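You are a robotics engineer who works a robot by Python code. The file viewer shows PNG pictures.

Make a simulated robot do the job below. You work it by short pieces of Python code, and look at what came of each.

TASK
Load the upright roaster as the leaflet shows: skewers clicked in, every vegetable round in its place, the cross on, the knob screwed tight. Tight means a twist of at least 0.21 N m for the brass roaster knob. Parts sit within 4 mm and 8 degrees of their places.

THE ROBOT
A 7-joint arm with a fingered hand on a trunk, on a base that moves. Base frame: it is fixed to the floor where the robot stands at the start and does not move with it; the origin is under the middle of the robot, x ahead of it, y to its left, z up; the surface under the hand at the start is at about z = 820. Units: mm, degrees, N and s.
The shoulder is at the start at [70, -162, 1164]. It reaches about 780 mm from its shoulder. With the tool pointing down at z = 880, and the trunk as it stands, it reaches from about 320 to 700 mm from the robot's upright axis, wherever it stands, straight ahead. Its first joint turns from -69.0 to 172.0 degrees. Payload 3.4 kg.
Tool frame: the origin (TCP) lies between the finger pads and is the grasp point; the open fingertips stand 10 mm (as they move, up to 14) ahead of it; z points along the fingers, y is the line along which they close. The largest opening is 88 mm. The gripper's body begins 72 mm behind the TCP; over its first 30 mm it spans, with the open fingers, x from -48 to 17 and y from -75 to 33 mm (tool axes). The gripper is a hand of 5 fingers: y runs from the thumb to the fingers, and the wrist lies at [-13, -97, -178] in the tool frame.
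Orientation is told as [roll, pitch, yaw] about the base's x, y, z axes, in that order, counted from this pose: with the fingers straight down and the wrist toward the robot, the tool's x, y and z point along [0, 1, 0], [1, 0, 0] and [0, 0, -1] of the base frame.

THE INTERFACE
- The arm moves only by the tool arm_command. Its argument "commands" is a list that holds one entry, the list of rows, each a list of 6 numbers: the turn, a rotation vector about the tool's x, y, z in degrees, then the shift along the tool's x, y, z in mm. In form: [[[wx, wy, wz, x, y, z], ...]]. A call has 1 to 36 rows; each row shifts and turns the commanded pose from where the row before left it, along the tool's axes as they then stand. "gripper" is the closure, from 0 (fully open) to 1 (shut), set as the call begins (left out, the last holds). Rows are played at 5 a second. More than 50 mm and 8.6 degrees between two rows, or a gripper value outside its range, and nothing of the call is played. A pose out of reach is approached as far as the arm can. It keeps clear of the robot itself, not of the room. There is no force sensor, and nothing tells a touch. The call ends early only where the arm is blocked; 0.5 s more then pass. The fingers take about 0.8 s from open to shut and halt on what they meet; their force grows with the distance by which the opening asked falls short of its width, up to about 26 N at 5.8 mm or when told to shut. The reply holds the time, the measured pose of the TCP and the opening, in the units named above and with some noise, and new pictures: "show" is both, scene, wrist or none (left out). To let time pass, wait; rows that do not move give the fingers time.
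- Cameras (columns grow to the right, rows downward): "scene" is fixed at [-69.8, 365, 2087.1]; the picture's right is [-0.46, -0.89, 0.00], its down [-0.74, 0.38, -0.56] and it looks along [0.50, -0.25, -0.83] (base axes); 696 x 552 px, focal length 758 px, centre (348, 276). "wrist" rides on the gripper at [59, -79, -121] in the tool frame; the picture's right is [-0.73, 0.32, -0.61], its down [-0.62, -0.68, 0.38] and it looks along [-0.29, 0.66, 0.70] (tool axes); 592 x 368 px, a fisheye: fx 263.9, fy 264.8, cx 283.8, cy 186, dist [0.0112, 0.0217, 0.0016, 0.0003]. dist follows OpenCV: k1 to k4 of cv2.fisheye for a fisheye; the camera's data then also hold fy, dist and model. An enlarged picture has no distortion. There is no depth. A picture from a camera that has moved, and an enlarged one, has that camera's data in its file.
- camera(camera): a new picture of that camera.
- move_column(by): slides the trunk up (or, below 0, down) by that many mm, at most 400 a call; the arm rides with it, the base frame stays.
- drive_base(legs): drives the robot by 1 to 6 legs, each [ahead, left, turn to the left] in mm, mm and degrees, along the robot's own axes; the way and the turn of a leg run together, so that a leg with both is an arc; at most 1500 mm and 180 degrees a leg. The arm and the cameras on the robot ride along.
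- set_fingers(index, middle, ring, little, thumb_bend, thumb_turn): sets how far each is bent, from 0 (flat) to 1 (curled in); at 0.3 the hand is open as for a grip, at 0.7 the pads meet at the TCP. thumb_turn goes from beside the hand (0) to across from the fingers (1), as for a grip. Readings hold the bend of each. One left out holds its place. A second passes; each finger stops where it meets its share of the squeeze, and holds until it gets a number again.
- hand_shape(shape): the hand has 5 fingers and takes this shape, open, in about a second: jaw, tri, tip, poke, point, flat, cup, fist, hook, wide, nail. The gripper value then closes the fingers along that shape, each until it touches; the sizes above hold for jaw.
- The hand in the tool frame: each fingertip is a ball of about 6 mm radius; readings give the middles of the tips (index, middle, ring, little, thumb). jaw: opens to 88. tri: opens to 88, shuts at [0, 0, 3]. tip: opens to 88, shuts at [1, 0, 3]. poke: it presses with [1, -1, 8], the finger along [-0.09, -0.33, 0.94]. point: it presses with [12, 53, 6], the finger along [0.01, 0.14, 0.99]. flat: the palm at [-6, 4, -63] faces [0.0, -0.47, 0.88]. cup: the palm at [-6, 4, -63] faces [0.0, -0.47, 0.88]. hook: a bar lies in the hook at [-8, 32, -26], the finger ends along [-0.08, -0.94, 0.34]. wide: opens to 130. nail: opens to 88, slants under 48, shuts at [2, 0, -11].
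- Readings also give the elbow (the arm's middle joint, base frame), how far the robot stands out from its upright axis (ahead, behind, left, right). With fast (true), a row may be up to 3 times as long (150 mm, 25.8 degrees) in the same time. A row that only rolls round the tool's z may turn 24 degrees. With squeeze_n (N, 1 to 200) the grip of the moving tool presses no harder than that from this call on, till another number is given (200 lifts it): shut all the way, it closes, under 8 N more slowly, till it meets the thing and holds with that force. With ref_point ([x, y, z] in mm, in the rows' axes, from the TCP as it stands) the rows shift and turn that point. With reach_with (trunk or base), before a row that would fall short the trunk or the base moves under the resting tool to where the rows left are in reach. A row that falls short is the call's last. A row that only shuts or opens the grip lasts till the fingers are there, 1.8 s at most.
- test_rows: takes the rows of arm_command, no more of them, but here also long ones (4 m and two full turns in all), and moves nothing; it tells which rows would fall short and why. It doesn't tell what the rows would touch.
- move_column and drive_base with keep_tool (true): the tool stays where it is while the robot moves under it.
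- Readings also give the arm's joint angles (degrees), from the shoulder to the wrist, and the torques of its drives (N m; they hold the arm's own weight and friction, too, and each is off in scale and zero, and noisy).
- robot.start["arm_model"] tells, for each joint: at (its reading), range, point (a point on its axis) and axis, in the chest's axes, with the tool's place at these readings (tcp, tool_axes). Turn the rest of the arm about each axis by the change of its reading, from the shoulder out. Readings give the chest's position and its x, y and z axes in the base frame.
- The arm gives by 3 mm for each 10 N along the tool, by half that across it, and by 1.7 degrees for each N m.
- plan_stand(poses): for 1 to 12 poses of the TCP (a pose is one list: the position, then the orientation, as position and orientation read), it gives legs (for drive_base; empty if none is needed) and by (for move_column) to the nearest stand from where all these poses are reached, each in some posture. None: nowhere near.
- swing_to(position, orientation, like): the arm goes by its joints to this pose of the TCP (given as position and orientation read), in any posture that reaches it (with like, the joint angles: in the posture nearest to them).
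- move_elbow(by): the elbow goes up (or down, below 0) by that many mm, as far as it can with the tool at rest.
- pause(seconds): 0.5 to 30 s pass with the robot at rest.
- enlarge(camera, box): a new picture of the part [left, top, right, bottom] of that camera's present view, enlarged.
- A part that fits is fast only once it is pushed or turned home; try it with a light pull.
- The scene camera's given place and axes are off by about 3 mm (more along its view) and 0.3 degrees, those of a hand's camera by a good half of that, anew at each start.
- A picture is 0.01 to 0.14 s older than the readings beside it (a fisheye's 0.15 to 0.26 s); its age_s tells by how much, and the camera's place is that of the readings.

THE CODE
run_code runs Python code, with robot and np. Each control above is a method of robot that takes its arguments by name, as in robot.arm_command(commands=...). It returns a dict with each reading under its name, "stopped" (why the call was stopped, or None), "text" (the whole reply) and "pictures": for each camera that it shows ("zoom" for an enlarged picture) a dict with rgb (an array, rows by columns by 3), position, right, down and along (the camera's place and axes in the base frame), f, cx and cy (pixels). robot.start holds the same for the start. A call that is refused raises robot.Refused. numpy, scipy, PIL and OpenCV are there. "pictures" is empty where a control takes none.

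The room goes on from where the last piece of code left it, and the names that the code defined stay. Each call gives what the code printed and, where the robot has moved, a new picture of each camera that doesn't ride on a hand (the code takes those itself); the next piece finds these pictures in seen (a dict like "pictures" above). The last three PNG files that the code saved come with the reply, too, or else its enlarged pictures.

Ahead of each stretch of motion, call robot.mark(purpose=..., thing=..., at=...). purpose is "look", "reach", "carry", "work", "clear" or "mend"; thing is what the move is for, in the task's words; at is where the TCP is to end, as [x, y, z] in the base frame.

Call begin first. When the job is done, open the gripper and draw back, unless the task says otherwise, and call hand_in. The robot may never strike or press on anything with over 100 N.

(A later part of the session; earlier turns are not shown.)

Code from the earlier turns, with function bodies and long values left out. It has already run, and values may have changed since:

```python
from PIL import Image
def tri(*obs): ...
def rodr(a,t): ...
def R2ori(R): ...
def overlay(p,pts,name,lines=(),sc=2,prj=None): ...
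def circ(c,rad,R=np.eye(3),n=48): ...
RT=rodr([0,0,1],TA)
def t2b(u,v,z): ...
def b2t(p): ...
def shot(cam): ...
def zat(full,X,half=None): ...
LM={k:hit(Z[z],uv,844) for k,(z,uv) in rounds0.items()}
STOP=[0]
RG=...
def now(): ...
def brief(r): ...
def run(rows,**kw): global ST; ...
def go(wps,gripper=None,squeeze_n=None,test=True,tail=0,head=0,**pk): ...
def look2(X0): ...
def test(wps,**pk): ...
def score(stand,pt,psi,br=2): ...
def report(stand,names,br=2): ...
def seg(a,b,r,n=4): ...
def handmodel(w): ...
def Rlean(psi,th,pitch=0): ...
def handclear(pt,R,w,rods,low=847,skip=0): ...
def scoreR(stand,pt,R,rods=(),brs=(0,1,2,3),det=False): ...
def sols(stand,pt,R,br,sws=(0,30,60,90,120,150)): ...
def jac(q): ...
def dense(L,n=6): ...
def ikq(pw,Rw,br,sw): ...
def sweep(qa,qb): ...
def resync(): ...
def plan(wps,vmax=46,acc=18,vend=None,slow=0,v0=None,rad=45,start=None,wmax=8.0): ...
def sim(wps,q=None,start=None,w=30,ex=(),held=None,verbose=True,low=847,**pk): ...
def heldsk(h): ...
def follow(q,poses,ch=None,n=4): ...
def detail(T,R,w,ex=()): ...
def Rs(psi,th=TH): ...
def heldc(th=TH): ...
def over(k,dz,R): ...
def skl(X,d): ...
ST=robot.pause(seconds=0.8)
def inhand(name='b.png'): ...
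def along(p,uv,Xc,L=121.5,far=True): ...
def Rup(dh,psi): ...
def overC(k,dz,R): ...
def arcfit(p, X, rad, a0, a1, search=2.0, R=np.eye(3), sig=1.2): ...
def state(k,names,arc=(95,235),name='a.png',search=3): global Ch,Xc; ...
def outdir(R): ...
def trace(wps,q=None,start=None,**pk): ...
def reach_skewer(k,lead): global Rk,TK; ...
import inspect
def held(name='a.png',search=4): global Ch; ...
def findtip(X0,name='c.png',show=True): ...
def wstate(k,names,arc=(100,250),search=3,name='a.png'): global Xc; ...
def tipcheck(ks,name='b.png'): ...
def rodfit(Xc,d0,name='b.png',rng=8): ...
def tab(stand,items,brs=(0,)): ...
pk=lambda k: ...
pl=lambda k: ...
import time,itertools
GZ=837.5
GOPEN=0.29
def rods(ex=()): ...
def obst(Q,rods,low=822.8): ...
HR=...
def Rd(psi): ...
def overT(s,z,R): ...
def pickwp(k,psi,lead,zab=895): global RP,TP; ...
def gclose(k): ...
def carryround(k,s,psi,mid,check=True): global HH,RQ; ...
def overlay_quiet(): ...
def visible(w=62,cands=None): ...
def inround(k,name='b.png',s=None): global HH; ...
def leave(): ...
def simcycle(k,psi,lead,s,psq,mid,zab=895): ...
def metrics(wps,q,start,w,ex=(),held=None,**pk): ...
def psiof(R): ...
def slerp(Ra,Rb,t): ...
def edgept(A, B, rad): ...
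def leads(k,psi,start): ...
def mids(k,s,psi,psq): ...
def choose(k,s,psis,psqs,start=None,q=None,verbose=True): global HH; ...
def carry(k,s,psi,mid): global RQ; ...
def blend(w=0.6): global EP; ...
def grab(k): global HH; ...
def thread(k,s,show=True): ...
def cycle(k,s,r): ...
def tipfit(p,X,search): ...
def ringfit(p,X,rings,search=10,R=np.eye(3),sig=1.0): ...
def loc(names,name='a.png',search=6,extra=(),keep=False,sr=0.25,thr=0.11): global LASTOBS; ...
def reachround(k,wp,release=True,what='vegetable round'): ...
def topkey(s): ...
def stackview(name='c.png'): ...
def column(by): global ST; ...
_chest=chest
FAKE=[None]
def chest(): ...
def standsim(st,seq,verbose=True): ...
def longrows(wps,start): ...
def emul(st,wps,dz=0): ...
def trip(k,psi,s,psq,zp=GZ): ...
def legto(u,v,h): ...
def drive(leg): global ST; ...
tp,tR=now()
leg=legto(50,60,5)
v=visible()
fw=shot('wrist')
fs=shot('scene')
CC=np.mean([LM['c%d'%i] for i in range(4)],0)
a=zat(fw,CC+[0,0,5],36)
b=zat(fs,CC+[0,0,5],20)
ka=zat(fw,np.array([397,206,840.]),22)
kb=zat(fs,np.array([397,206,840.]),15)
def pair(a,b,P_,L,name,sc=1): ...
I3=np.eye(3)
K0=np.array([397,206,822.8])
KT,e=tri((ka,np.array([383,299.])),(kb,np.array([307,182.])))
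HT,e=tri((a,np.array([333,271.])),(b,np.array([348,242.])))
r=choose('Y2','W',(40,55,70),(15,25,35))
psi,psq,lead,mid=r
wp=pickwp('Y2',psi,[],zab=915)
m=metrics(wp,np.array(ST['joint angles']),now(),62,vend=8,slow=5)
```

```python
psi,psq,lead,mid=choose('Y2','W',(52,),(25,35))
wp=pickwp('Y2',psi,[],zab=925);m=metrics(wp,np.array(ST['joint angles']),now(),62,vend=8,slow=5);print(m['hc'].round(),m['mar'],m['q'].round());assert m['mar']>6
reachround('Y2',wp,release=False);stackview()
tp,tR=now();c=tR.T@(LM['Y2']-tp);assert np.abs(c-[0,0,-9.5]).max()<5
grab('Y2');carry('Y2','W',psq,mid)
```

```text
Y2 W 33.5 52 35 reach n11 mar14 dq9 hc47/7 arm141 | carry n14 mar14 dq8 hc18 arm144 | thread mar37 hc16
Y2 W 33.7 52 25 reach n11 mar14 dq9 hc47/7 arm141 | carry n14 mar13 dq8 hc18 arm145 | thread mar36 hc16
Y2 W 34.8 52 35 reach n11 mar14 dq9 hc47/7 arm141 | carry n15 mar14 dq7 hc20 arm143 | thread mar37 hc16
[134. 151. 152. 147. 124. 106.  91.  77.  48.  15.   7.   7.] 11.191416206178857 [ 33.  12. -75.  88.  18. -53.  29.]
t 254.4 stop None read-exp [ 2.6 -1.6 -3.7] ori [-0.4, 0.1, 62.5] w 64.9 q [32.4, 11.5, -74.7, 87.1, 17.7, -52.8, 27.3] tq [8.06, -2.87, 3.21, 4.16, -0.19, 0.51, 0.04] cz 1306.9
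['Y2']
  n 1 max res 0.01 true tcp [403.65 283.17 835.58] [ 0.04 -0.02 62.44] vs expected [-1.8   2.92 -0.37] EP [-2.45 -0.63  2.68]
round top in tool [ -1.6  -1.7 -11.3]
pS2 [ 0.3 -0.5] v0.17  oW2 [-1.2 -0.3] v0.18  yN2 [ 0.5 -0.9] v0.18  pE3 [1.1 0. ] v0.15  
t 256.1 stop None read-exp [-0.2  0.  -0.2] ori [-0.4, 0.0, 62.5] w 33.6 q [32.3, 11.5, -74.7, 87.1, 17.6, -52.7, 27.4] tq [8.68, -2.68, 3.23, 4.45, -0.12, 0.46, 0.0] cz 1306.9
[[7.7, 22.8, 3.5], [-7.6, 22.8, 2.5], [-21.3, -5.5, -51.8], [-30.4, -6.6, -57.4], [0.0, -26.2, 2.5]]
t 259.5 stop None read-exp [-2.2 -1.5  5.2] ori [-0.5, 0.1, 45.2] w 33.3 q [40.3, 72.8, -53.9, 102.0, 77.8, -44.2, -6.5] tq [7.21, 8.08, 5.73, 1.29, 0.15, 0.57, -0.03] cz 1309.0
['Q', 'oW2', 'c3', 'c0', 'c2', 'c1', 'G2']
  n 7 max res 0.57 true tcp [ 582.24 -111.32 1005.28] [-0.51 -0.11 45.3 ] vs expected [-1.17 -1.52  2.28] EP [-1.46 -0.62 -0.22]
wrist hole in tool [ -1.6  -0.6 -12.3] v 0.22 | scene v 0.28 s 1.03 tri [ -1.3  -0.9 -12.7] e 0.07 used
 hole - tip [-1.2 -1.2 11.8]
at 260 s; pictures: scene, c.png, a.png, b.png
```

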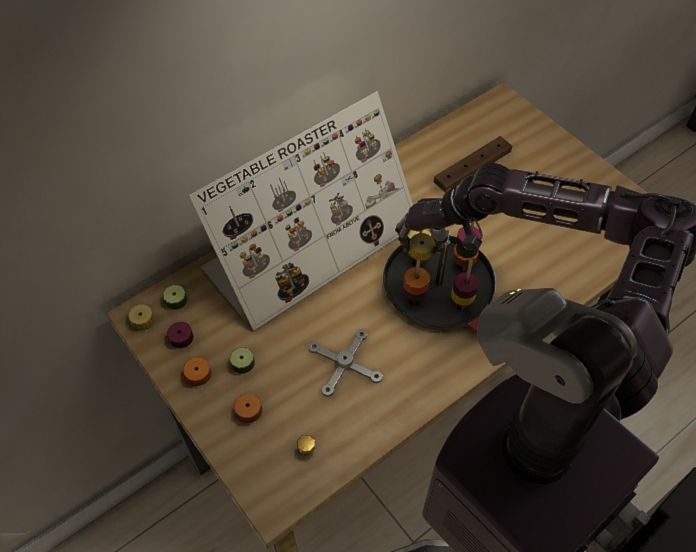

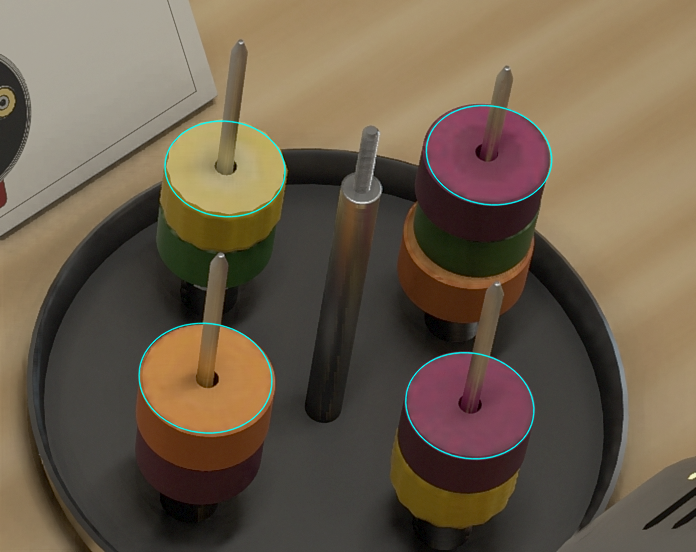

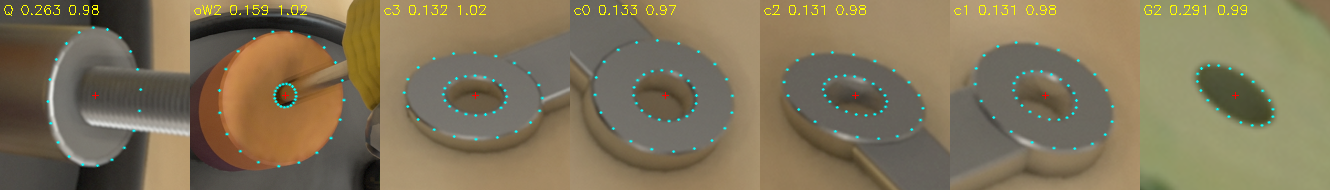

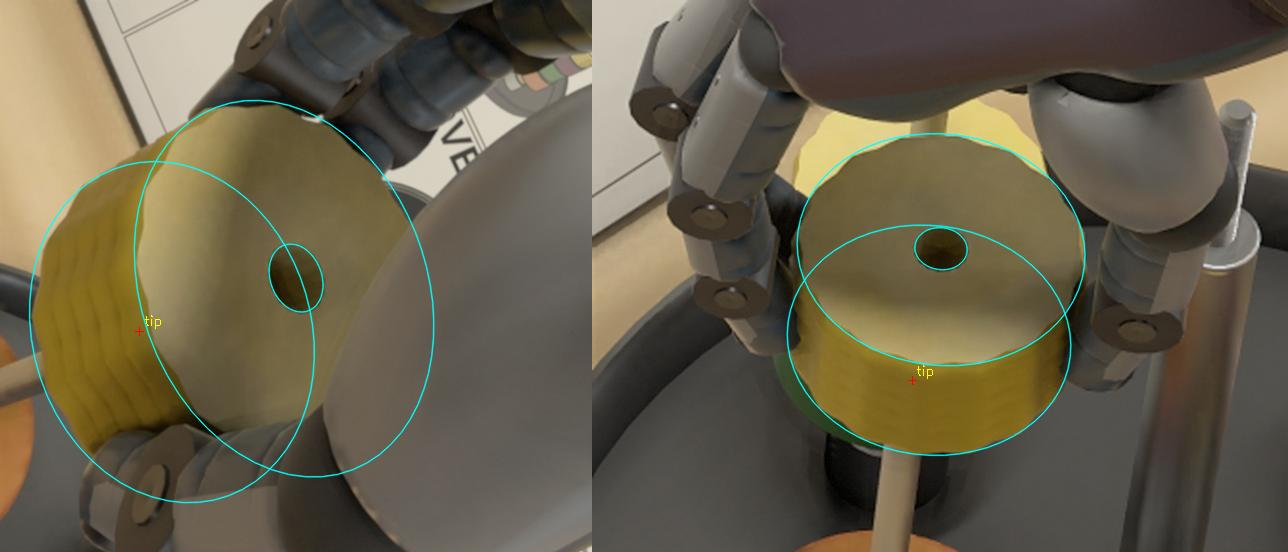

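```python
EP0=np.array([-1.8,-0.8,1.0])
thread('Y2','W')
r=choose('O2','N',(35,50,65),(20,30,40))
```

```text
t 261.3 stop None read-exp [0.7 1.6 0.7] ori [0.0, 0.1, 45.3] w 33.3 q [34.5, 65.9, -56.5, 92.0, 76.2, -36.2, -12.4] tq [7.58, 8.32, 5.29, 2.18, 0.05, 0.61, 0.05] cz 1309.0
O2 N 51.3 65 20 reach n14 mar28 dq10 hc7/5 arm119 | carry n15 mar27 dq9 hc19 arm146 | thread mar33 hc12
O2 N 51.4 65 20 reach n14 mar28 dq10 hc7/5 arm119 | carry n15 mar26 dq9 hc20 arm146 | thread mar33 hc12
O2 N 51.4 65 30 reach n14 mar28 dq10 hc7/5 arm119 | carry n15 mar28 dq9 hc19 arm146 | thread mar30 hc18
at 261 s; pictures: scene, c.png
```

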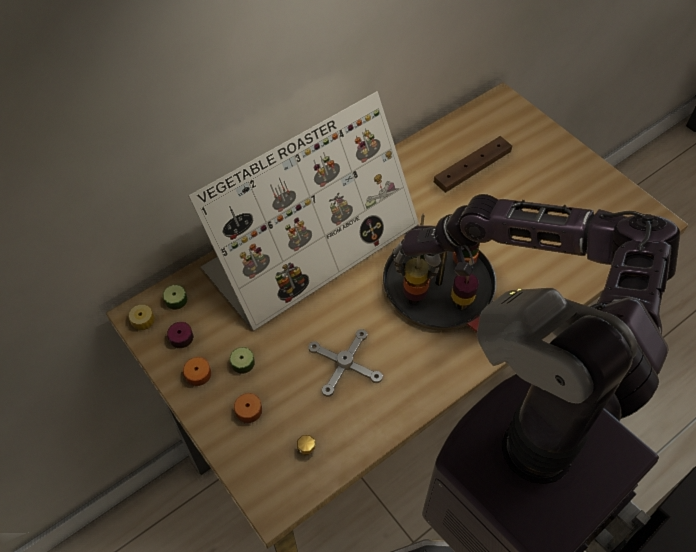

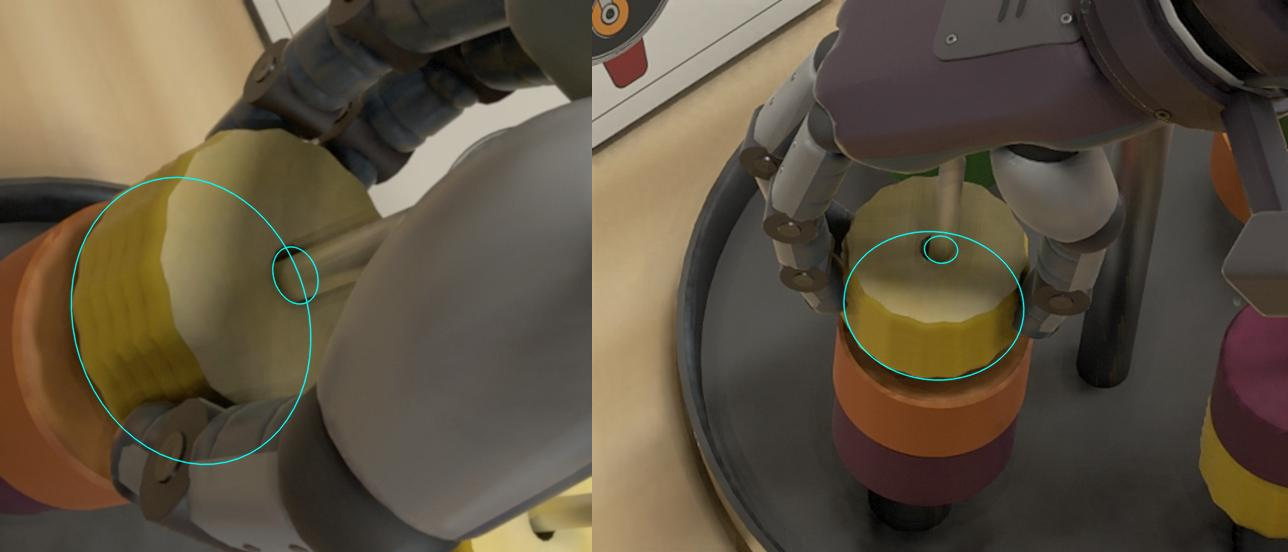

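```python
def showreach(k,r):
    m=metrics(pickwp(k,r[0],r[2]),np.array(ST['joint angles']),now(),62,vend=8,slow=5);print([b2t(w[0]).round().tolist() for w in r[2]],m['hc'].round());return m['hc']
r=choose('O2','N',(60,),(32,),verbose=False);h=showreach('O2',r);assert h[3:-3].min()>12
cycle('O2','N',r)
```

```text
[[554.0, -213.0, 1003.0], [555.0, -148.0, 1003.0]] [  7.  19.  25.  48.  81. 109. 107.  93.  87.  60.  44.  16.   6.   6.]
t 262.8 stop None read-exp [0.  0.5 0.8] ori [-0.1, 0.1, 45.3] w 62.6 q [34.4, 66.0, -56.5, 92.0, 76.2, -36.0, -12.5] tq [7.73, 8.02, 5.11, 1.79, 0.1, 0.46, -0.01] cz 1309.0
t 266.3 stop None read-exp [ 0.4  1.4 -0.3] ori [0.1, -0.1, 70.1] w 62.6 q [44.4, 10.3, -72.0, 63.2, 50.9, -39.8, -7.2] tq [11.01, -1.12, 3.52, 3.61, 0.02, 0.51, 0.03] cz 1306.1
['O2']
  n 1 max res 0.00 true tcp [517.1  269.48 837.32] [ 0.01 -0.01 70.41] vs expected [-0.41  0.58 -0.04] EP [-2.4  -0.92  1.12]
round top in tool [-0.6 -1.1 -9.2]
pS2 [ 0.3 -0.5] v0.17  yW3 [-1.1  0.9] v0.25  yN2 [ 0.5 -0.9] v0.18  pE3 [1.1 0. ] v0.15  
t 267.8 stop None read-exp [ 0.2 -0.2  0. ] ori [0.1, -0.1, 70.1] w 39.3 q [44.4, 10.3, -72.0, 63.3, 50.9, -39.8, -7.1] tq [11.73, -1.97, 3.63, 3.55, 0.1, 0.52, 0.0] cz 1306.1
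[[7.7, 25.0, 3.4], [-8.0, 25.9, 2.8], [-21.1, -6.5, -51.4], [-30.5, -6.8, -56.5], [-1.5, -28.3, 1.9]]
t 272.2 stop None read-exp [-0.1 -0.4  1.7] ori [-0.3, 0.4, 42.2] w 38.5 q [47.9, 63.3, -51.4, 73.9, 89.7, -51.4, -29.0] tq [9.78, 7.4, 5.33, 1.54, 0.28, 0.46, -0.03] cz 1308.7
['TW', 'Q', 'yW3', 'pS2', 'yN2', 'c0', 'c1']
  n 7 max res 0.28 true tcp [ 660.84 -165.06 1005.13] [-0.29  0.15 42.21] vs expected [-0.45 -1.64  2.13] EP [-2.76 -2.16  1.53]
wrist hole in tool [  0.4  -0.1 -10.2] v 0.27 | scene v 0.29 s 1.04 tri [ 0.1  0.2 -9.9] e 0.08 used
 hole - tip [-0.1 -0.3  8.9]
at 272 s; pictures: scene, c.png, a.png, b.png
```

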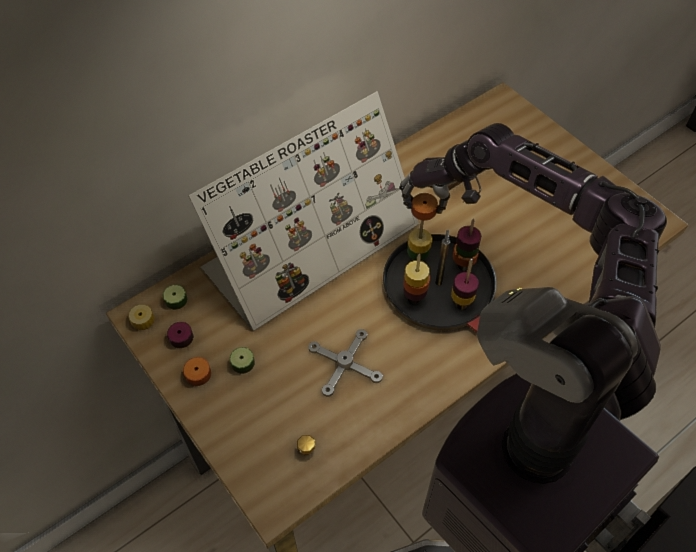

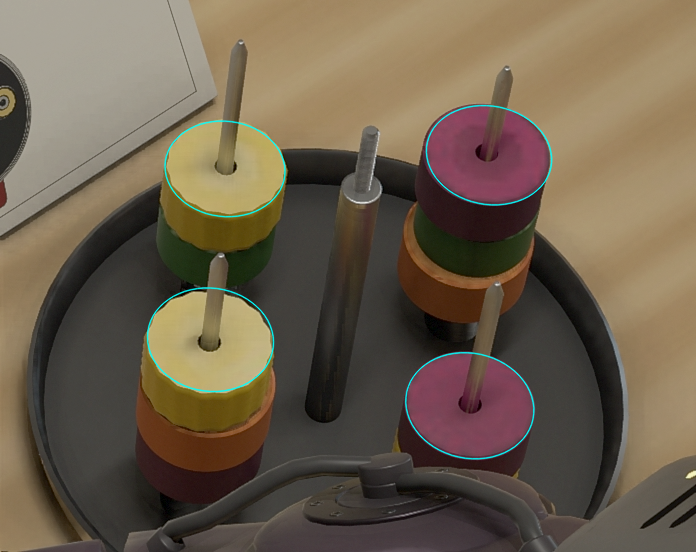

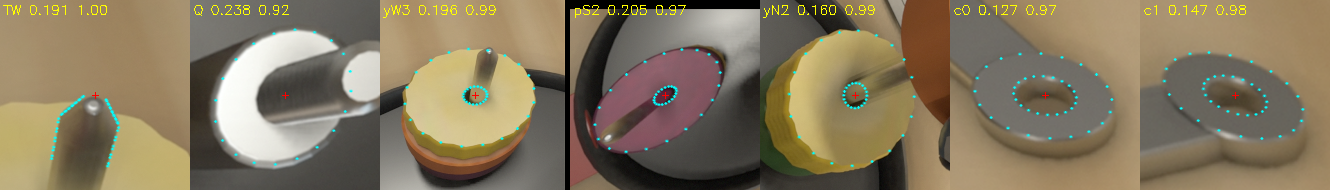

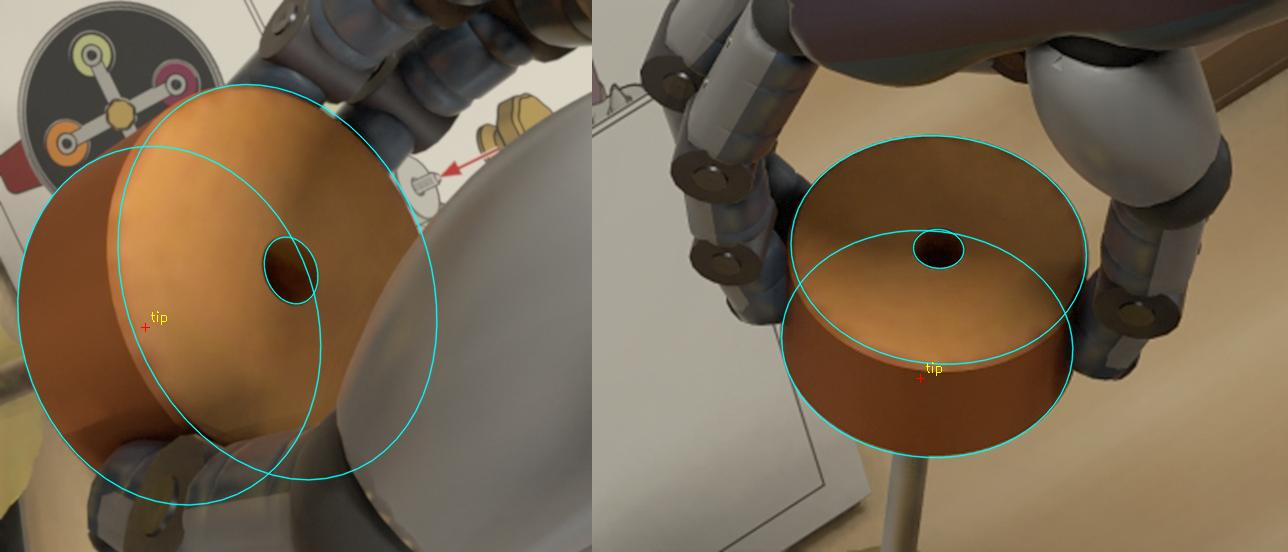

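```python
thread('O2','N')
r=choose('G2','S',(20,30,40,50),(25,35,45));h=showreach('G2',r)
```

```text
t 274.1 stop None read-exp [-2.5  0.  -2.5] ori [0.0, -0.2, 42.8] w 38.5 q [41.0, 56.0, -50.1, 62.3, 93.2, -44.6, -41.1] tq [10.26, 7.32, 4.73, 1.68, 0.29, 0.3, -0.03] cz 1308.7
G2 S 53.8 40 35 reach n15 mar27 dq11 hc8/7 arm112 | carry n15 mar27 dq12 hc19 arm147 | thread mar40 hc15
G2 S 53.9 40 35 reach n15 mar27 dq11 hc8/7 arm112 | carry n15 mar26 dq12 hc20 arm148 | thread mar40 hc15
G2 S 53.9 40 35 reach n15 mar27 dq11 hc8/7 arm112 | carry n15 mar26 dq12 hc20 arm148 | thread mar40 hc15
[[631.0, -298.0, 1020.0], [627.0, -171.0, 1020.0]] [ 8. 27. 35. 39. 46. 59. 87. 91. 81. 70. 60. 47. 18.  7.  7.]
at 274 s; pictures: scene, c.png
```

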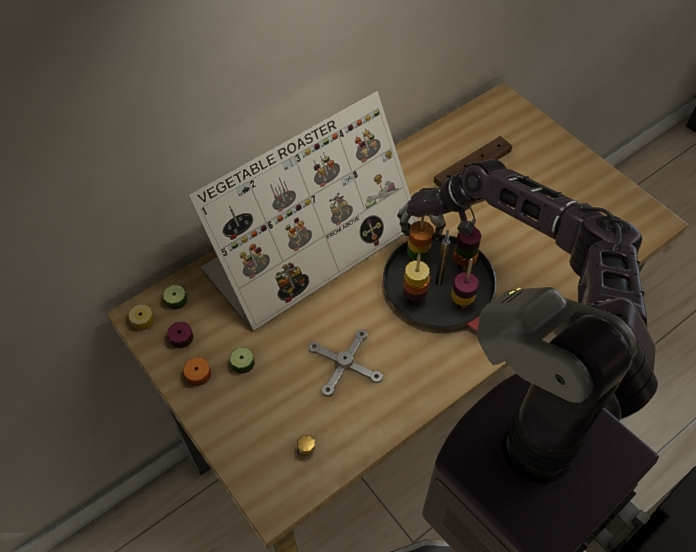

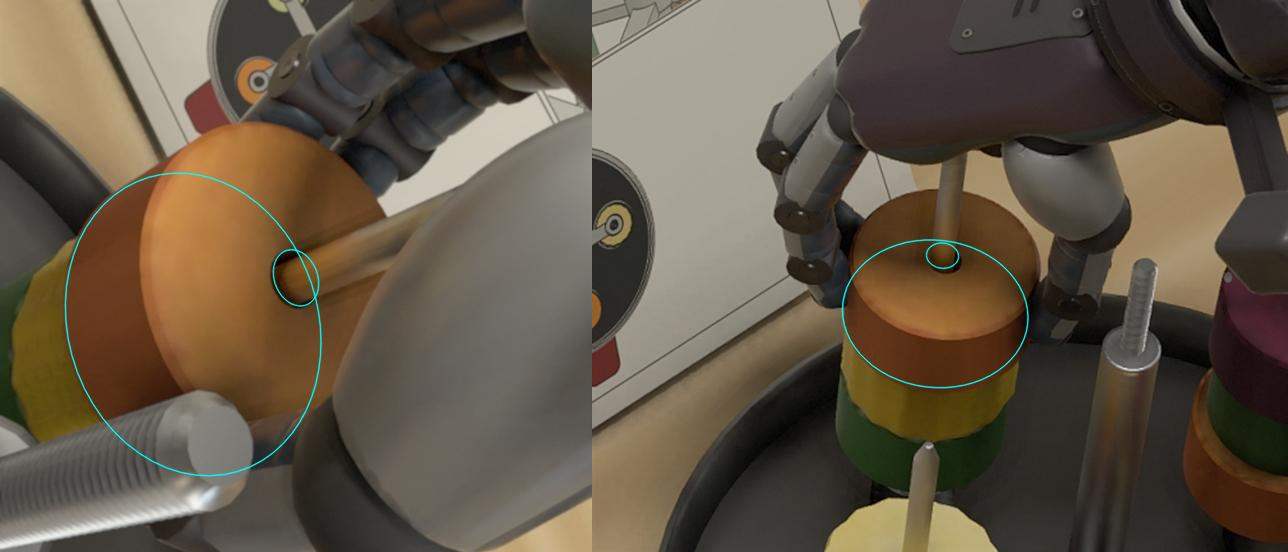

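```python
cycle('G2','S',r)
```

```text
t 275.5 stop None read-exp [ 1.5  1.1 -1.2] ori [0.0, -0.2, 42.8] w 65.0 q [41.1, 56.0, -50.1, 62.4, 93.1, -44.6, -41.0] tq [9.42, 7.58, 4.5, 1.86, 0.25, 0.36, 0.01] cz 1308.7
t 279.2 stop None read-exp [-2.6  1.7  2.1] ori [0.4, -0.1, 50.4] w 64.4 q [49.3, 5.8, -67.3, 44.5, 48.8, -35.4, 1.4] tq [12.85, -0.95, 2.88, 3.4, -0.02, 0.46, 0.04] cz 1306.7
['G2', 'O1', 'Y1']
  n 3 max res 0.09 true tcp [608.5  243.08 840.49] [ 0.01 -0.26 50.37] vs expected [-1.19  1.61  1.93] EP [-1.7  -0.02  1.89]
round top in tool [-3.5 -0.3 -6.1]
pS2 [ 0.3 -0.5] v0.17  yW3 [-1.1  0.9] v0.25  oN3 [-0.8 -0.1] v0.17  pE3 [1.1 0. ] v0.15  
t 280.2 stop None read-exp [ 1.1  0.6 -0.1] ori [0.3, -0.1, 50.4] w 37.6 q [49.6, 4.8, -67.0, 41.2, 51.0, -34.0, -1.6] tq [12.94, -1.22, 2.76, 2.99, 0.06, 0.53, -0.02] cz 1306.7
[[7.7, 23.3, 2.7], [-7.8, 23.8, 3.4], [-21.5, -5.2, -47.1], [-30.1, -6.3, -53.2], [-0.2, -28.6, 3.3]]
t 284.7 stop None read-exp [ 4.7  1.5 -1.4] ori [0.3, 0.3, 45.7] w 35.0 q [32.7, 87.9, -57.3, 103.6, 98.2, -31.9, -25.4] tq [5.93, 9.37, 5.42, 0.57, 0.1, 0.41, 0.02] cz 1306.2
['TW', 'pS2', 'yW3', 'oN3', 'c3', 'c0', 'c2']
  n 7 max res 0.28 true tcp [ 534.85 -188.76 1002.3 ] [-0.    0.35 45.57] vs expected [ 3.12 -0.86 -0.69] EP [-3.25 -2.36  2.6 ]
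wrist hole in tool [  0.8  -0.9 -11.2] v 0.24 | scene v 0.29 s 1.03 tri [ 0.1  0.2 -9.3] e 0.31 used
 hole - tip [3.8 0.  5.5]
at 285 s; pictures: scene, c.png, a.png, b.png
```

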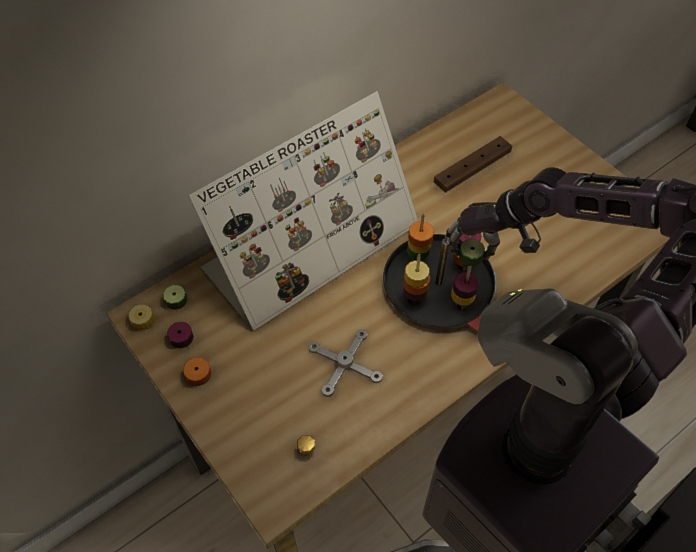

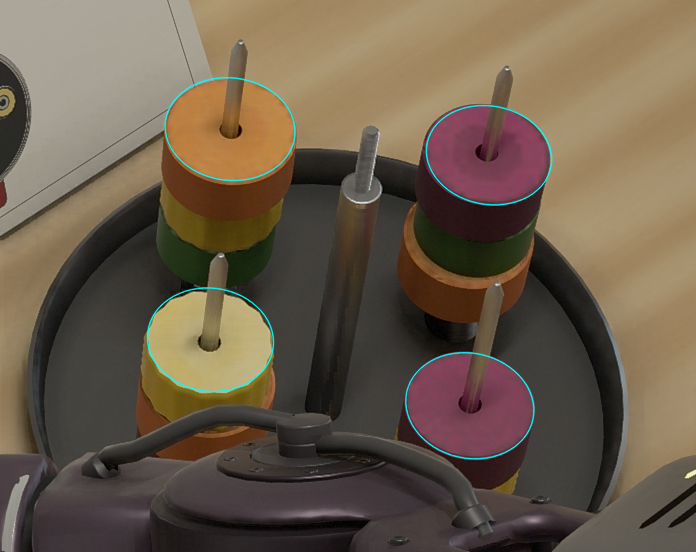

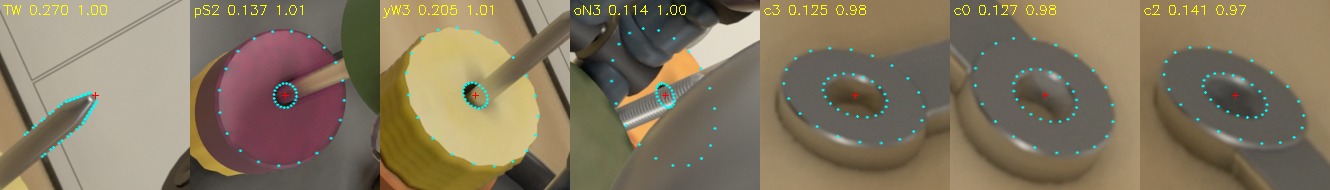

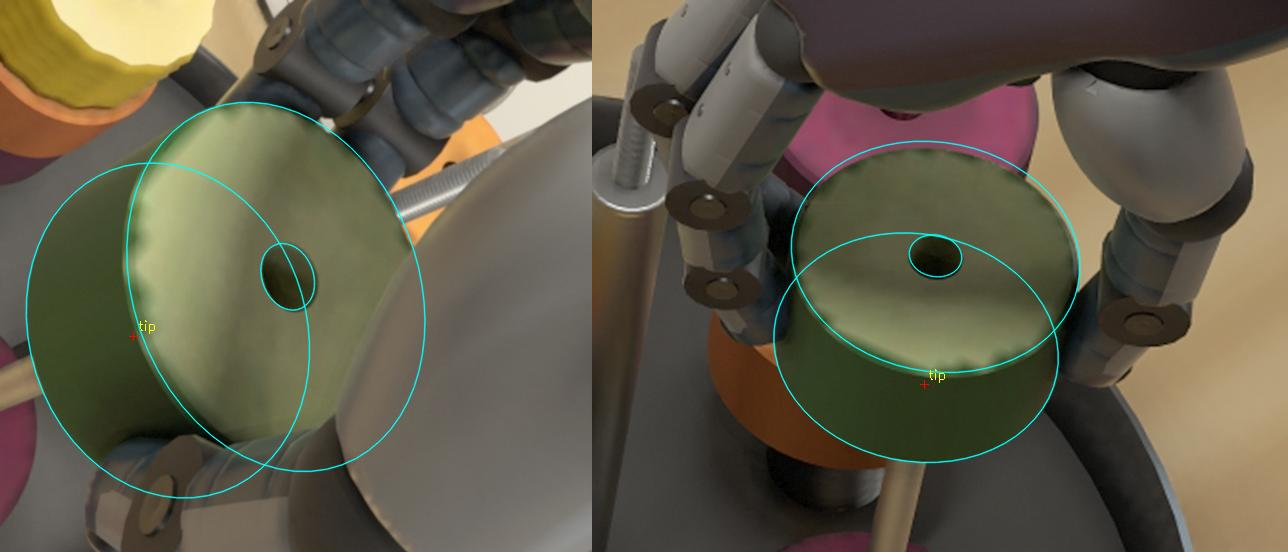

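```python
thread('G2','S')
def chain(st,dzc,seq,verbose=True):
    # seq: (round, psi, pick depth by trunk, skewer, psi)
    c,Rc=_chest();q=np.array(ST['joint angles'],float);tp,tR=now()
    FAKE[0]=None;m=metrics([(np.r_[tp[:2],1030-dzc],tR)],q,(tp,tR),62,['S']);q=m['q']
    FAKE[0]=(*st,c[2]+dzc);c2,Rc2=chest();T=Rc2@Rc.T;start=(c2+T@(m['pose'][0]-c),T@tR);out=[]
    if verbose: print(st,'hand after drive',b2t(start[0]).round(),round(psiof(start[1])))
    try:
        for k,psi,col,s,psq in seq:
            X=LM[k][:2];Rp=Rd(psi);R=Rd(psq);via=t2b(640,135,1030)
            w1=[(np.r_[start[0][:2],1030],start[1],25)]+([(via,slerp(start[1],Rp,0.7),60)] if b2t(start[0])[1]<0 else [])+[(np.r_[X,max(925,GZ+col)],Rp,34)]+([(np.r_[X,GZ+col],Rp)] if GZ+col<925 else [])
            m1=metrics(w1,q,start,62)
            w2=([(np.r_[X,925],Rp,30)] if GZ+col<925 else [])+[(via,slerp(Rp,R,0.3),60),(np.r_[LM['s'+s][:2],1030],R,20),(np.r_[LM['s'+s][:2],947],R)]
            m2=metrics(w2,m1['q'],m1['pose'],38,[k,s])
            out.append((min(m1['mar'],m2['mar']),max(m1['dq'],m2['dq']),max(m1['err'],m2['err']),min(m1['q4'],m2['q4'])))
            if verbose: print('  ',k,s,'reach mar %.0f dq %.0f err %.0f arm %.0f'%(m1['mar'],m1['dq'],m1['err'],m1['ac']),m1['q'].round(),'| carry mar %.0f dq %.0f err %.0f arm %.0f'%(m2['mar'],m2['dq'],m2['err'],m2['ac']),m2['q'].round())
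            q=m2['q'];start=m2['pose']
    finally: FAKE[0]=None
    return np.array(out)
seq=[('O1',25,0,'S',-10),('P1',15,0,'N',-15),('G1',0,170,'W',-10),('Y1',0,170,'E',-25)]
for st in ((80,230,28),(85,200,32),(100,130,35),(75,280,25)): chain(st,0,seq)
```

```text
t 286.4 stop None read-exp [ 0.4 -1.9 -0.6] ori [0.4, -0.2, 45.2] w 35.0 q [26.7, 80.7, -60.7, 95.5, 99.6, -23.4, -32.8] tq [5.29, 9.84, 5.04, 0.83, 0.16, 0.46, -0.02] cz 1306.2
(80, 230, 28) hand after drive [ 613.   99. 1031.] 59
   O1 S reach mar 35 dq 19 err 0 arm 170 [ 30.  50. -56.  79.  31. -37.  44.] | carry mar 16 dq 11 err 0 arm 184 [  73.  116. -131.   81.   18.    8.   87.]
   P1 N reach mar 16 dq 14 err 0 arm 128 [ 41.  39. -53.  49.  43. -33.  29.] | carry mar 17 dq 15 err 0 arm 130 [-33.  95. -41.  57.  42.  15.  95.]
   G1 W reach mar 9 dq 23 err 0 arm 140 [ 61.  44. -54.  49.  46. -55.  33.] | carry mar 10 dq 16 err 0 arm 150 [  64.  108. -119.   89.   20.   -5.   93.]
   Y1 E reach mar 6 dq 16 err 0 arm 170 [ 64.  34. -52.  44.  38. -58.  37.] | carry mar 3 dq 16 err 0 arm 139 [  31.   95. -113.   53.   53.   19.   92.]
(85, 200, 32) hand after drive [ 626.  106. 1031.] 63
   O1 S reach mar 33 dq 18 err 0 arm 170 [ 28.  52. -55.  82.  27. -39.  51.] | carry mar 15 dq 11 err 0 arm 184 [  76.  124. -132.   88.    1.    3.  101.]
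   P1 N reach mar 15 dq 14 err 0 arm 125 [ 37.  42. -51.  55.  37. -36.  37.] | carry mar 14 dq 14 err 0 arm 130 [  39.   99. -107.   67.   43.    8.   87.]
   G1 W reach mar 3 dq 15 err 0 arm 136 [ 54.  46. -41.  55.  38. -61.  35.] | carry mar 4 dq 15 err 0 arm 146 [  62.  112. -121.   95.   -6.  -10.  120.]
   Y1 E reach mar 0 dq 16 err 0 arm 166 [ 59.  35. -42.  49.  30. -63.  39.] | carry mar 0 dq 16 err 0 arm 142 [  71.  107. -136.   64.   22.    8.  107.]
(100, 130, 35) hand after drive [ 645.   64. 1031.] 66
   O1 S reach mar 25 dq 20 err 0 arm 160 [ 29.  46. -56.  83.  21. -46.  58.] | carry mar 8 dq 11 err 0 arm 160 [  71.  129. -133.  106.  -23.  -12.  125.]
   P1 N reach mar 3 dq 14 err 0 arm 119 [ 37.  38. -48.  58.  27. -42.  46.] | carry mar 1 dq 14 err 0 arm 124 [  53.  107. -114.   88.    3.  -10.  122.]
   G1 W reach mar 0 dq 46 err 0 arm 133 [ 68.  50. -75.  60.  49. -57.  56.] | carry mar 1 dq 14 err 0 arm 143 [  72.  119. -126.  111.    7.  -24.  102.]
   Y1 E reach mar 0 dq 15 err 0 arm 161 [ 72.  38. -80.  50.  48. -58.  59.] | carry mar 0 dq 16 err 0 arm 146 [  82.  122. -130.   87.   45.  -13.   69.]
(75, 280, 25) hand after drive [ 600.  121. 1031.] 56
   O1 S reach mar 37 dq 17 err 0 arm 172 [ 30.  52. -57.  76.  39. -32.  35.] | carry mar 23 dq 9 err 0 arm 186 [  45.  101. -124.   65.   56.   26.   67.]
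   P1 N reach mar 23 dq 15 err 0 arm 133 [ 43.  40. -57.  44.  54. -29.  17.] | carry mar 0 dq 100 err 0 arm 119 [ -4.  75. -14.  27. 123. -36. -39.]
   G1 W reach mar 0 dq 242 err 785 arm 133 [ -66.  -23. -147.  144.  164.  -66. -172.] | carry mar 0 dq 328 err 0 arm 138 [ 161.  140. -117.   75. -131.   67.  156.]
   Y1 E reach mar 0 dq 137 err 0 arm 148 [  90.   33. -135.   40.  100.  -31.   43.] | carry mar 0 dq 21 err 2 arm 121 [ 170.  112. -147.   15.   88.  -44.  -42.]
at 286 s; pictures: scene, c.png
```

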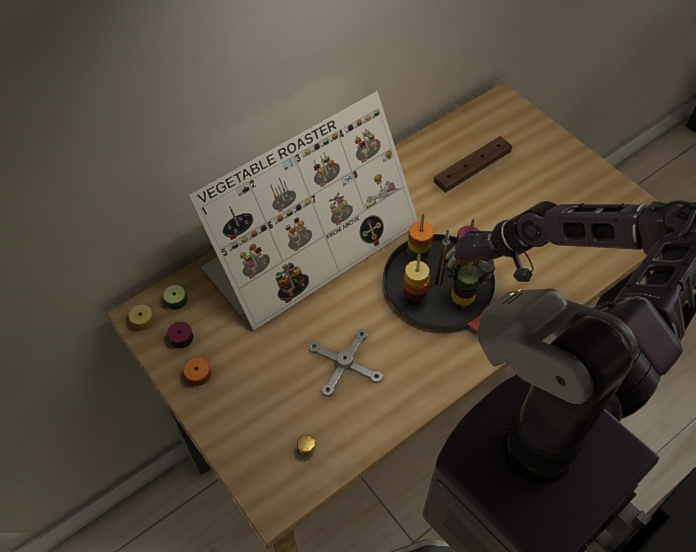

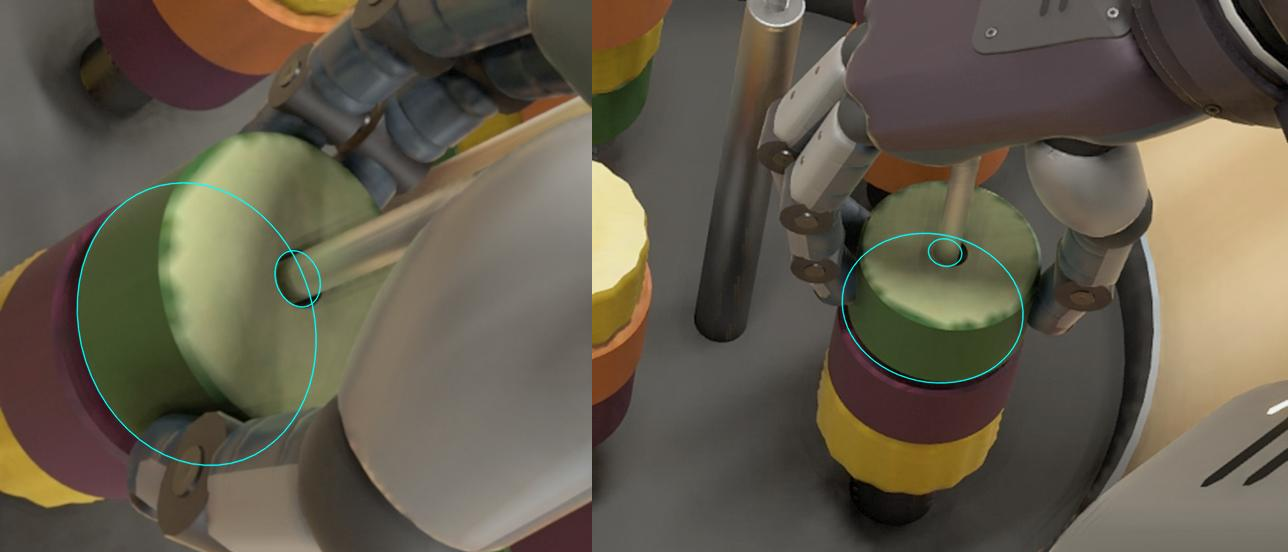

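```python
rng=np.random.default_rng(0);t0=time.time();res=[]
def ev(x):
    st=tuple(x[:3]);sq=[('O1',x[4],0,'S',x[5]),('P1',x[4]-8,0,'N',x[6]),('G1',x[7],x[10],'W',x[8]),('Y1',x[7]+3,x[10],'E',x[9])]
    if np.hypot(st[0]-392,st[1]-228)<308: return -99
    o=chain(st,x[3],sq,False);return o[:,0].min()-0.5*max(0,o[:,1].max()-16)-o[:,2].max()-max(0,32-o[:,3].min())
x=np.array([80,230,28,0,25,-10,-15,0,-10,-25,170.]);b=ev(x);print(b,time.time()-t0)
sg=np.array([10,20,4,15,8,8,8,5,8,8,15.])
while time.time()-t0<70:
    y=x+sg*rng.normal(size=11)*(rng.random(11)<0.5);y[3]=np.clip(y[3],-60,70);y[10]=np.clip(y[10],60,190);y[6]=min(y[6],-14) if y[6]<15 else y[6];v=ev(y)
    if v>b: x,b=y,v
print(b,x.round());xs=x.copy()
chain(tuple(x[:3]),x[3],[('O1',x[4],0,'S',x[5]),('P1',x[4]-8,0,'N',x[6]),('G1',x[7],x[10],'W',x[8]),('Y1',x[7]+3,x[10],'E',x[9])]);
```

```text
1.548593641085647 0.9958059787750244
14.636871637234067 [ 79. 230.  30.   0.  33. -15. -14.  17. -19. -35. 163.]
(np.float64(79.18257994777248), np.float64(229.77477526381043), np.float64(29.526163109953657)) hand after drive [ 615.  113. 1031.] 60
   O1 S reach mar 37 dq 17 err 0 arm 172 [ 30.  53. -57.  77.  41. -31.  31.] | carry mar 15 dq 11 err 0 arm 181 [  74.  118. -132.   82.   17.    4.   91.]
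   P1 N reach mar 15 dq 15 err 0 arm 119 [ 40.  41. -53.  47.  59. -30.   7.] | carry mar 25 dq 15 err 0 arm 124 [-19.  94. -56.  55.  43.  17.  94.]
   G1 W reach mar 21 dq 17 err 0 arm 127 [ 60.  47. -52.  44.  62. -49.   6.] | carry mar 20 dq 17 err 0 arm 139 [  61.  109. -118.   91.   15.  -12.  106.]
   Y1 E reach mar 18 dq 16 err 0 arm 147 [ 63.  38. -50.  41.  55. -51.   8.] | carry mar 15 dq 17 err 0 arm 139 [  37.   97. -117.   58.   54.   10.   97.]
at 286 s; pictures: none, as the robot has not moved
```

```python
tp,tR=now()
robot.mark(purpose='clear',thing='vegetable round',at=np.r_[tp[:2],1030].round().tolist());run([[0]*6],gripper=GOPEN)
go([(np.r_[tp[:2],1030],tR)]);blend(0.5)
leg=legto(79,230,29.5);print(leg)
robot.mark(purpose='reach',thing='vegetable round',at=np.r_[LM['O1'][:2],GZ].round().tolist())
drive(leg)
stackview()
v=visible();print(v);c0_=now();loc(v,search=9)
```

```text
t 287.8 stop None read-exp [ 1.5 -0.2 -1. ] ori [0.4, -0.2, 45.2] w 61.7 q [26.8, 80.8, -60.7, 95.6, 99.5, -23.4, -32.7] tq [5.51, 10.1, 4.75, 0.98, 0.13, 0.39, 0.01] cz 1306.2
t 289.2 stop None read-exp [-0.1 -0.8 -1. ] ori [0.4, -0.1, 45.2] w 62.0 q [32.2, 91.9, -54.4, 106.9, 100.7, -33.0, -24.6] tq [5.41, 9.8, 5.25, 0.17, 0.22, 0.37, -0.05] cz 1306.2
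[([55.0, 58.0], 36), ([63.0, 79.0], 39), ([68.0, 100.0], 54), ([73.0, 121.0], 60), ([77.0, 143.0], 94), ([79.0, 165.0], 139), ([80.0, 186.0], 152), ([80.0, 208.0], 145), ([79.0, 230.0], 147)]
[72.9785740110481, 158.57562878401578, 25.2]
t 291.6 stop None read-exp [0. 0. 0.] ori [0.5, -0.2, 70.4] w 62.0 q [32.2, 91.8, -54.5, 106.8, 100.8, -33.0, -24.7] tq [4.93, 9.66, 5.29, 0.8, 0.07, 0.44, 0.05] cz 1307.8
[36.8, 239.0, 40.0] [ 612.9  102.7 1028.5] 59.874389718614914
gS3 [-2.4 -1.2] v0.07  yW3 [-1.1  0.9] v0.23  oN3 [-1.2  2. ] v0.06  pE3 [1.3 1.9] v0.05  
['c2', 'O1', 'P1']
  n 3 max res 0.14 true tcp [ 584.94  214.43 1028.79] [ 0.24 -0.13 70.48] vs expected [0.64 2.73 0.29] EP [-1.16  1.93  1.29]
at 292 s; pictures: scene, c.png, a.png
```

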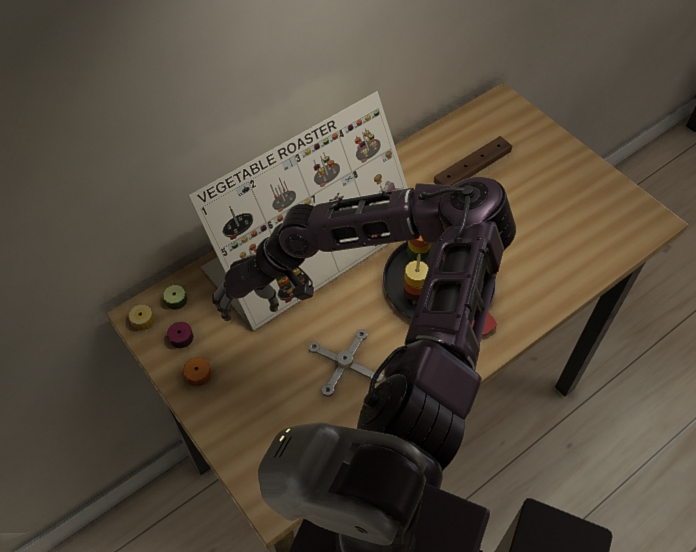

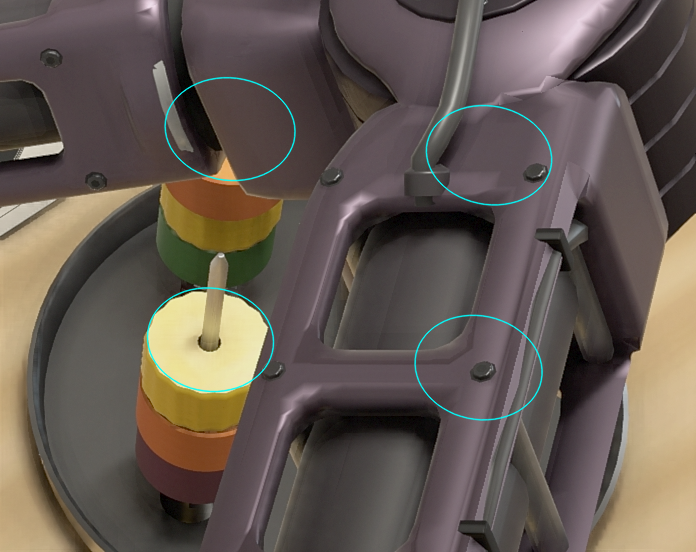

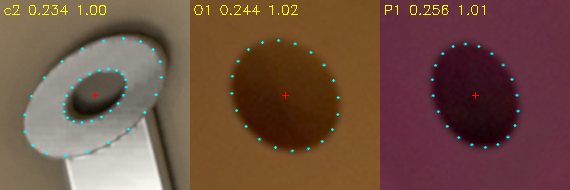

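```python
blend(0.5)
def rt(wps):
    tp,tR=now();return robot.test_rows(commands=[longrows([(w[0],w[1]) for w in wps],(tp,tR))])['text'].split('\n')[0][:260]
def carrywp(k,psi,s,psq,z0,via=True):
    R=Rd(psq);X=LM[k][:2];S_=LM['s'+s][:2];V=t2b(655,120,1005) if via else None;w=[(np.r_[X,z0+70],Rd(psi),30)] if z0<900 else []
    if via: w+=[(V,slerp(Rd(psi),R,0.25),60)]
    E_,t=edgept(V if via else LM[k],LM['s'+s],125)
    return w+[(np.r_[E_,1027],slerp(Rd(psi),R,0.8),50),(overT(s,1027 if s in 'E' else 1019,R),R,14),(overT(s,1003,R),R)]
HH=np.array([0,-0.5,-10.]);q0=np.array(ST['joint angles'])
for psi,psq in ((33,-15),(25,-10),(40,0),(30,-25)):
    wp=pickwp('O1',psi,[],zab=935);m1=metrics(wp,q0,now(),62,vend=8,slow=5);cw=carrywp('O1',psi,'S',psq,GZ,False);m2=metrics(cw,m1['q'],m1['pose'],38,['O1'],HR,acc=15,vend=8,slow=4)
    m3=metrics([(overT('S',947,Rd(psq)),Rd(psq))],m2['q'],m2['pose'],62,['S'])
    print(psi,psq,m1['mar'].round(),m1['dq'].round(),m1['hc'].round()[-4:],'|',m2['n'],m2['mar'].round(),m2['dq'].round(),m2['hc'].min().round(),m2['sc'][:-2].min().round(),m2['q'].round(),m3['hc'].min().round(),rt(wp+cw+[(overT('S',947,Rd(psq)),Rd(psq))]))
```

```text
33 -15 17.0 66.0 [51. 15.  6.  6.] | 16 0.0 10.0 21.0 23.0 [   7.   71. -146.   82.  104.   55.  -18.] 14.0 every row is in reach
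25 -10 14.0 67.0 [49. 15.  6.  6.] | 16 0.0 10.0 21.0 23.0 [   5.   70. -146.   80.  101.   59.  -18.] 14.0 every row is in reach
40 0 16.0 67.0 [50. 15.  6.  6.] | 16 0.0 10.0 21.0 23.0 [   3.   68. -146.   74.   94.   65.  -19.] 11.0 every row is in reach
30 -25 17.0 67.0 [41. 12.  6.  6.] | 16 0.0 9.0 21.0 23.0 [  11.   73. -146.   86.  111.   48.  -18.] 16.0 every row is in reach
at 292 s; pictures: scene
```

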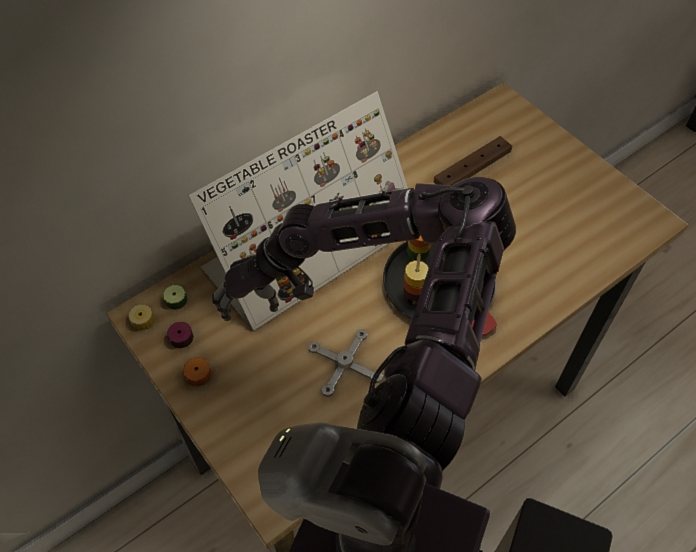

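```python
tp,tR=now();X=LM['O1'][:2]
for psi in (15,25,33):
  for zab in (935,970,1000,1025):
    wp=[(np.r_[X,zab],Rd(psi),70),(np.r_[X,GZ],Rd(psi))];m1=metrics(wp,q0,now(),62,vend=8,slow=5);psq=-15
    cw=carrywp('O1',psi,'S',psq,GZ,False);m2=metrics(cw,m1['q'],m1['pose'],38,['O1'],HR,acc=15,vend=8,slow=4)
    print(psi,zab,m1['n'],m1['mar'].round(),m1['dq'].round(),m1['q'].round(),m1['hc'].round()[-4:],'|',m2['n'],m2['mar'].round(),m2['dq'].round(),m2['q'].round())
```

```text
15 935 10 0.0 67.0 [-49. 119. -69.  73. 164.  36. -55.] [46. 14.  6.  6.] | 16 0.0 10.0 [   7.   71. -146.   82.  104.   55.  -18.]
15 970 10 1.0 66.0 [-49. 120. -71.  73. 163.  36. -53.] [55. 17.  6.  6.] | 16 0.0 9.0 [   7.   71. -146.   82.  104.   55.  -18.]
15 1000 11 1.0 66.0 [-49. 121. -72.  73. 163.  36. -51.] [50. 15.  6.  6.] | 16 0.0 9.0 [   7.   71. -146.   82.  104.   55.  -18.]
15 1025 12 2.0 66.0 [-49. 122. -73.  73. 162.  36. -49.] [45. 13.  6.  6.] | 16 0.0 9.0 [   6.   71. -146.   82.  104.   56.  -18.]
25 935 9 14.0 67.0 [-49. 114. -66.  71. 150.  35. -57.] [44. 13.  6.  6.] | 16 0.0 10.0 [   7.   71. -146.   82.  104.   55.  -18.]
25 970 9 14.0 66.0 [-49. 115. -67.  71. 149.  35. -55.] [54. 17.  6.  6.] | 16 0.0 9.0 [   7.   71. -146.   82.  104.   55.  -18.]
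25 1000 10 15.0 66.0 [-49. 116. -68.  71. 149.  36. -53.] [48. 14.  6.  6.] | 16 0.0 9.0 [   7.   71. -146.   82.  104.   55.  -18.]
25 1025 10 15.0 66.0 [-49. 117. -69.  71. 149.  36. -52.] [54. 17.  6.  6.] | 16 0.0 9.0 [   7.   71. -146.   82.  104.   55.  -18.]
33 935 8 17.0 67.0 [-49. 110. -62.  69. 137.  33. -57.] [48. 15.  6.  6.] | 16 0.0 10.0 [   7.   71. -146.   82.  104.   55.  -18.]
33 970 9 17.0 66.0 [-49. 111. -63.  69. 137.  33. -55.] [42. 12.  6.  6.] | 16 0.0 9.0 [   7.   71. -146.   82.  104.   55.  -18.]
33 1000 9 17.0 66.0 [-49. 112. -65.  69. 137.  34. -54.] [49. 15.  6.  6.] | 16 0.0 9.0 [   7.   71. -146.   82.  104.   55.  -18.]
33 1025 10 17.0 66.0 [-49. 112. -66.  69. 136.  34. -52.] [43. 12.  6.  6.] | 16 0.0 9.0 [   7.   71. -146.   82.  104.   55.  -18.]
at 292 s; pictures: none, as the robot has not moved
```

```python
c,Rc=chest();pe,Re,_,pts=jac(q0);print(q0,c,Rc@pe+c,now()[0],R2ori(Rc@Re),R2ori(now()[1]),FAKE,ST['elbow'],Rc@pts[3]+c)
wp=[(np.r_[X,970],Rd(30),70),(np.r_[X,GZ],Rd(30))]
for a_ in follow(q0,plan(wp,vend=8,slow=5)): print(a_[0].round(),b2t(a_[1]).round())
```

```text
[ 32.2  91.8 -54.5 106.8 100.8 -33.  -24.7] [  36.2  235.6 1308.8] [ 573.4  328.5 1268. ] [ 584.6  213.1 1028.6] [-0.  -0.  39.8] [ 0.2 -0.1 70.5] [None] [405.8, -63.9, 1305.6] [ 384.6   36.5 1519.3]
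[ -2.  94. -88.  99.  76.  32. -39.] [ 476.   14. 1443.]
[ -4.  92. -82.  98.  87.  26. -45.] [ 480.   11. 1431.]
[-11.  96. -76.  97. 111.  26. -57.] [ 495.   39. 1421.]
[-18. 105. -75.  94. 128.  30. -59.] [ 510.   90. 1405.]
[-27. 111. -72.  89. 139.  33. -58.] [ 521.  128. 1372.]
[-36. 112. -70.  82. 142.  34. -57.] [ 526.  142. 1331.]
[-43. 112. -67.  75. 142.  35. -56.] [ 526.  145. 1296.]
[-48. 113. -66.  71. 142.  34. -55.] [ 524.  146. 1275.]
[-49. 113. -65.  69. 142.  34. -55.] [ 523.  146. 1267.]
at 292 s; pictures: none, as the robot has not moved
```

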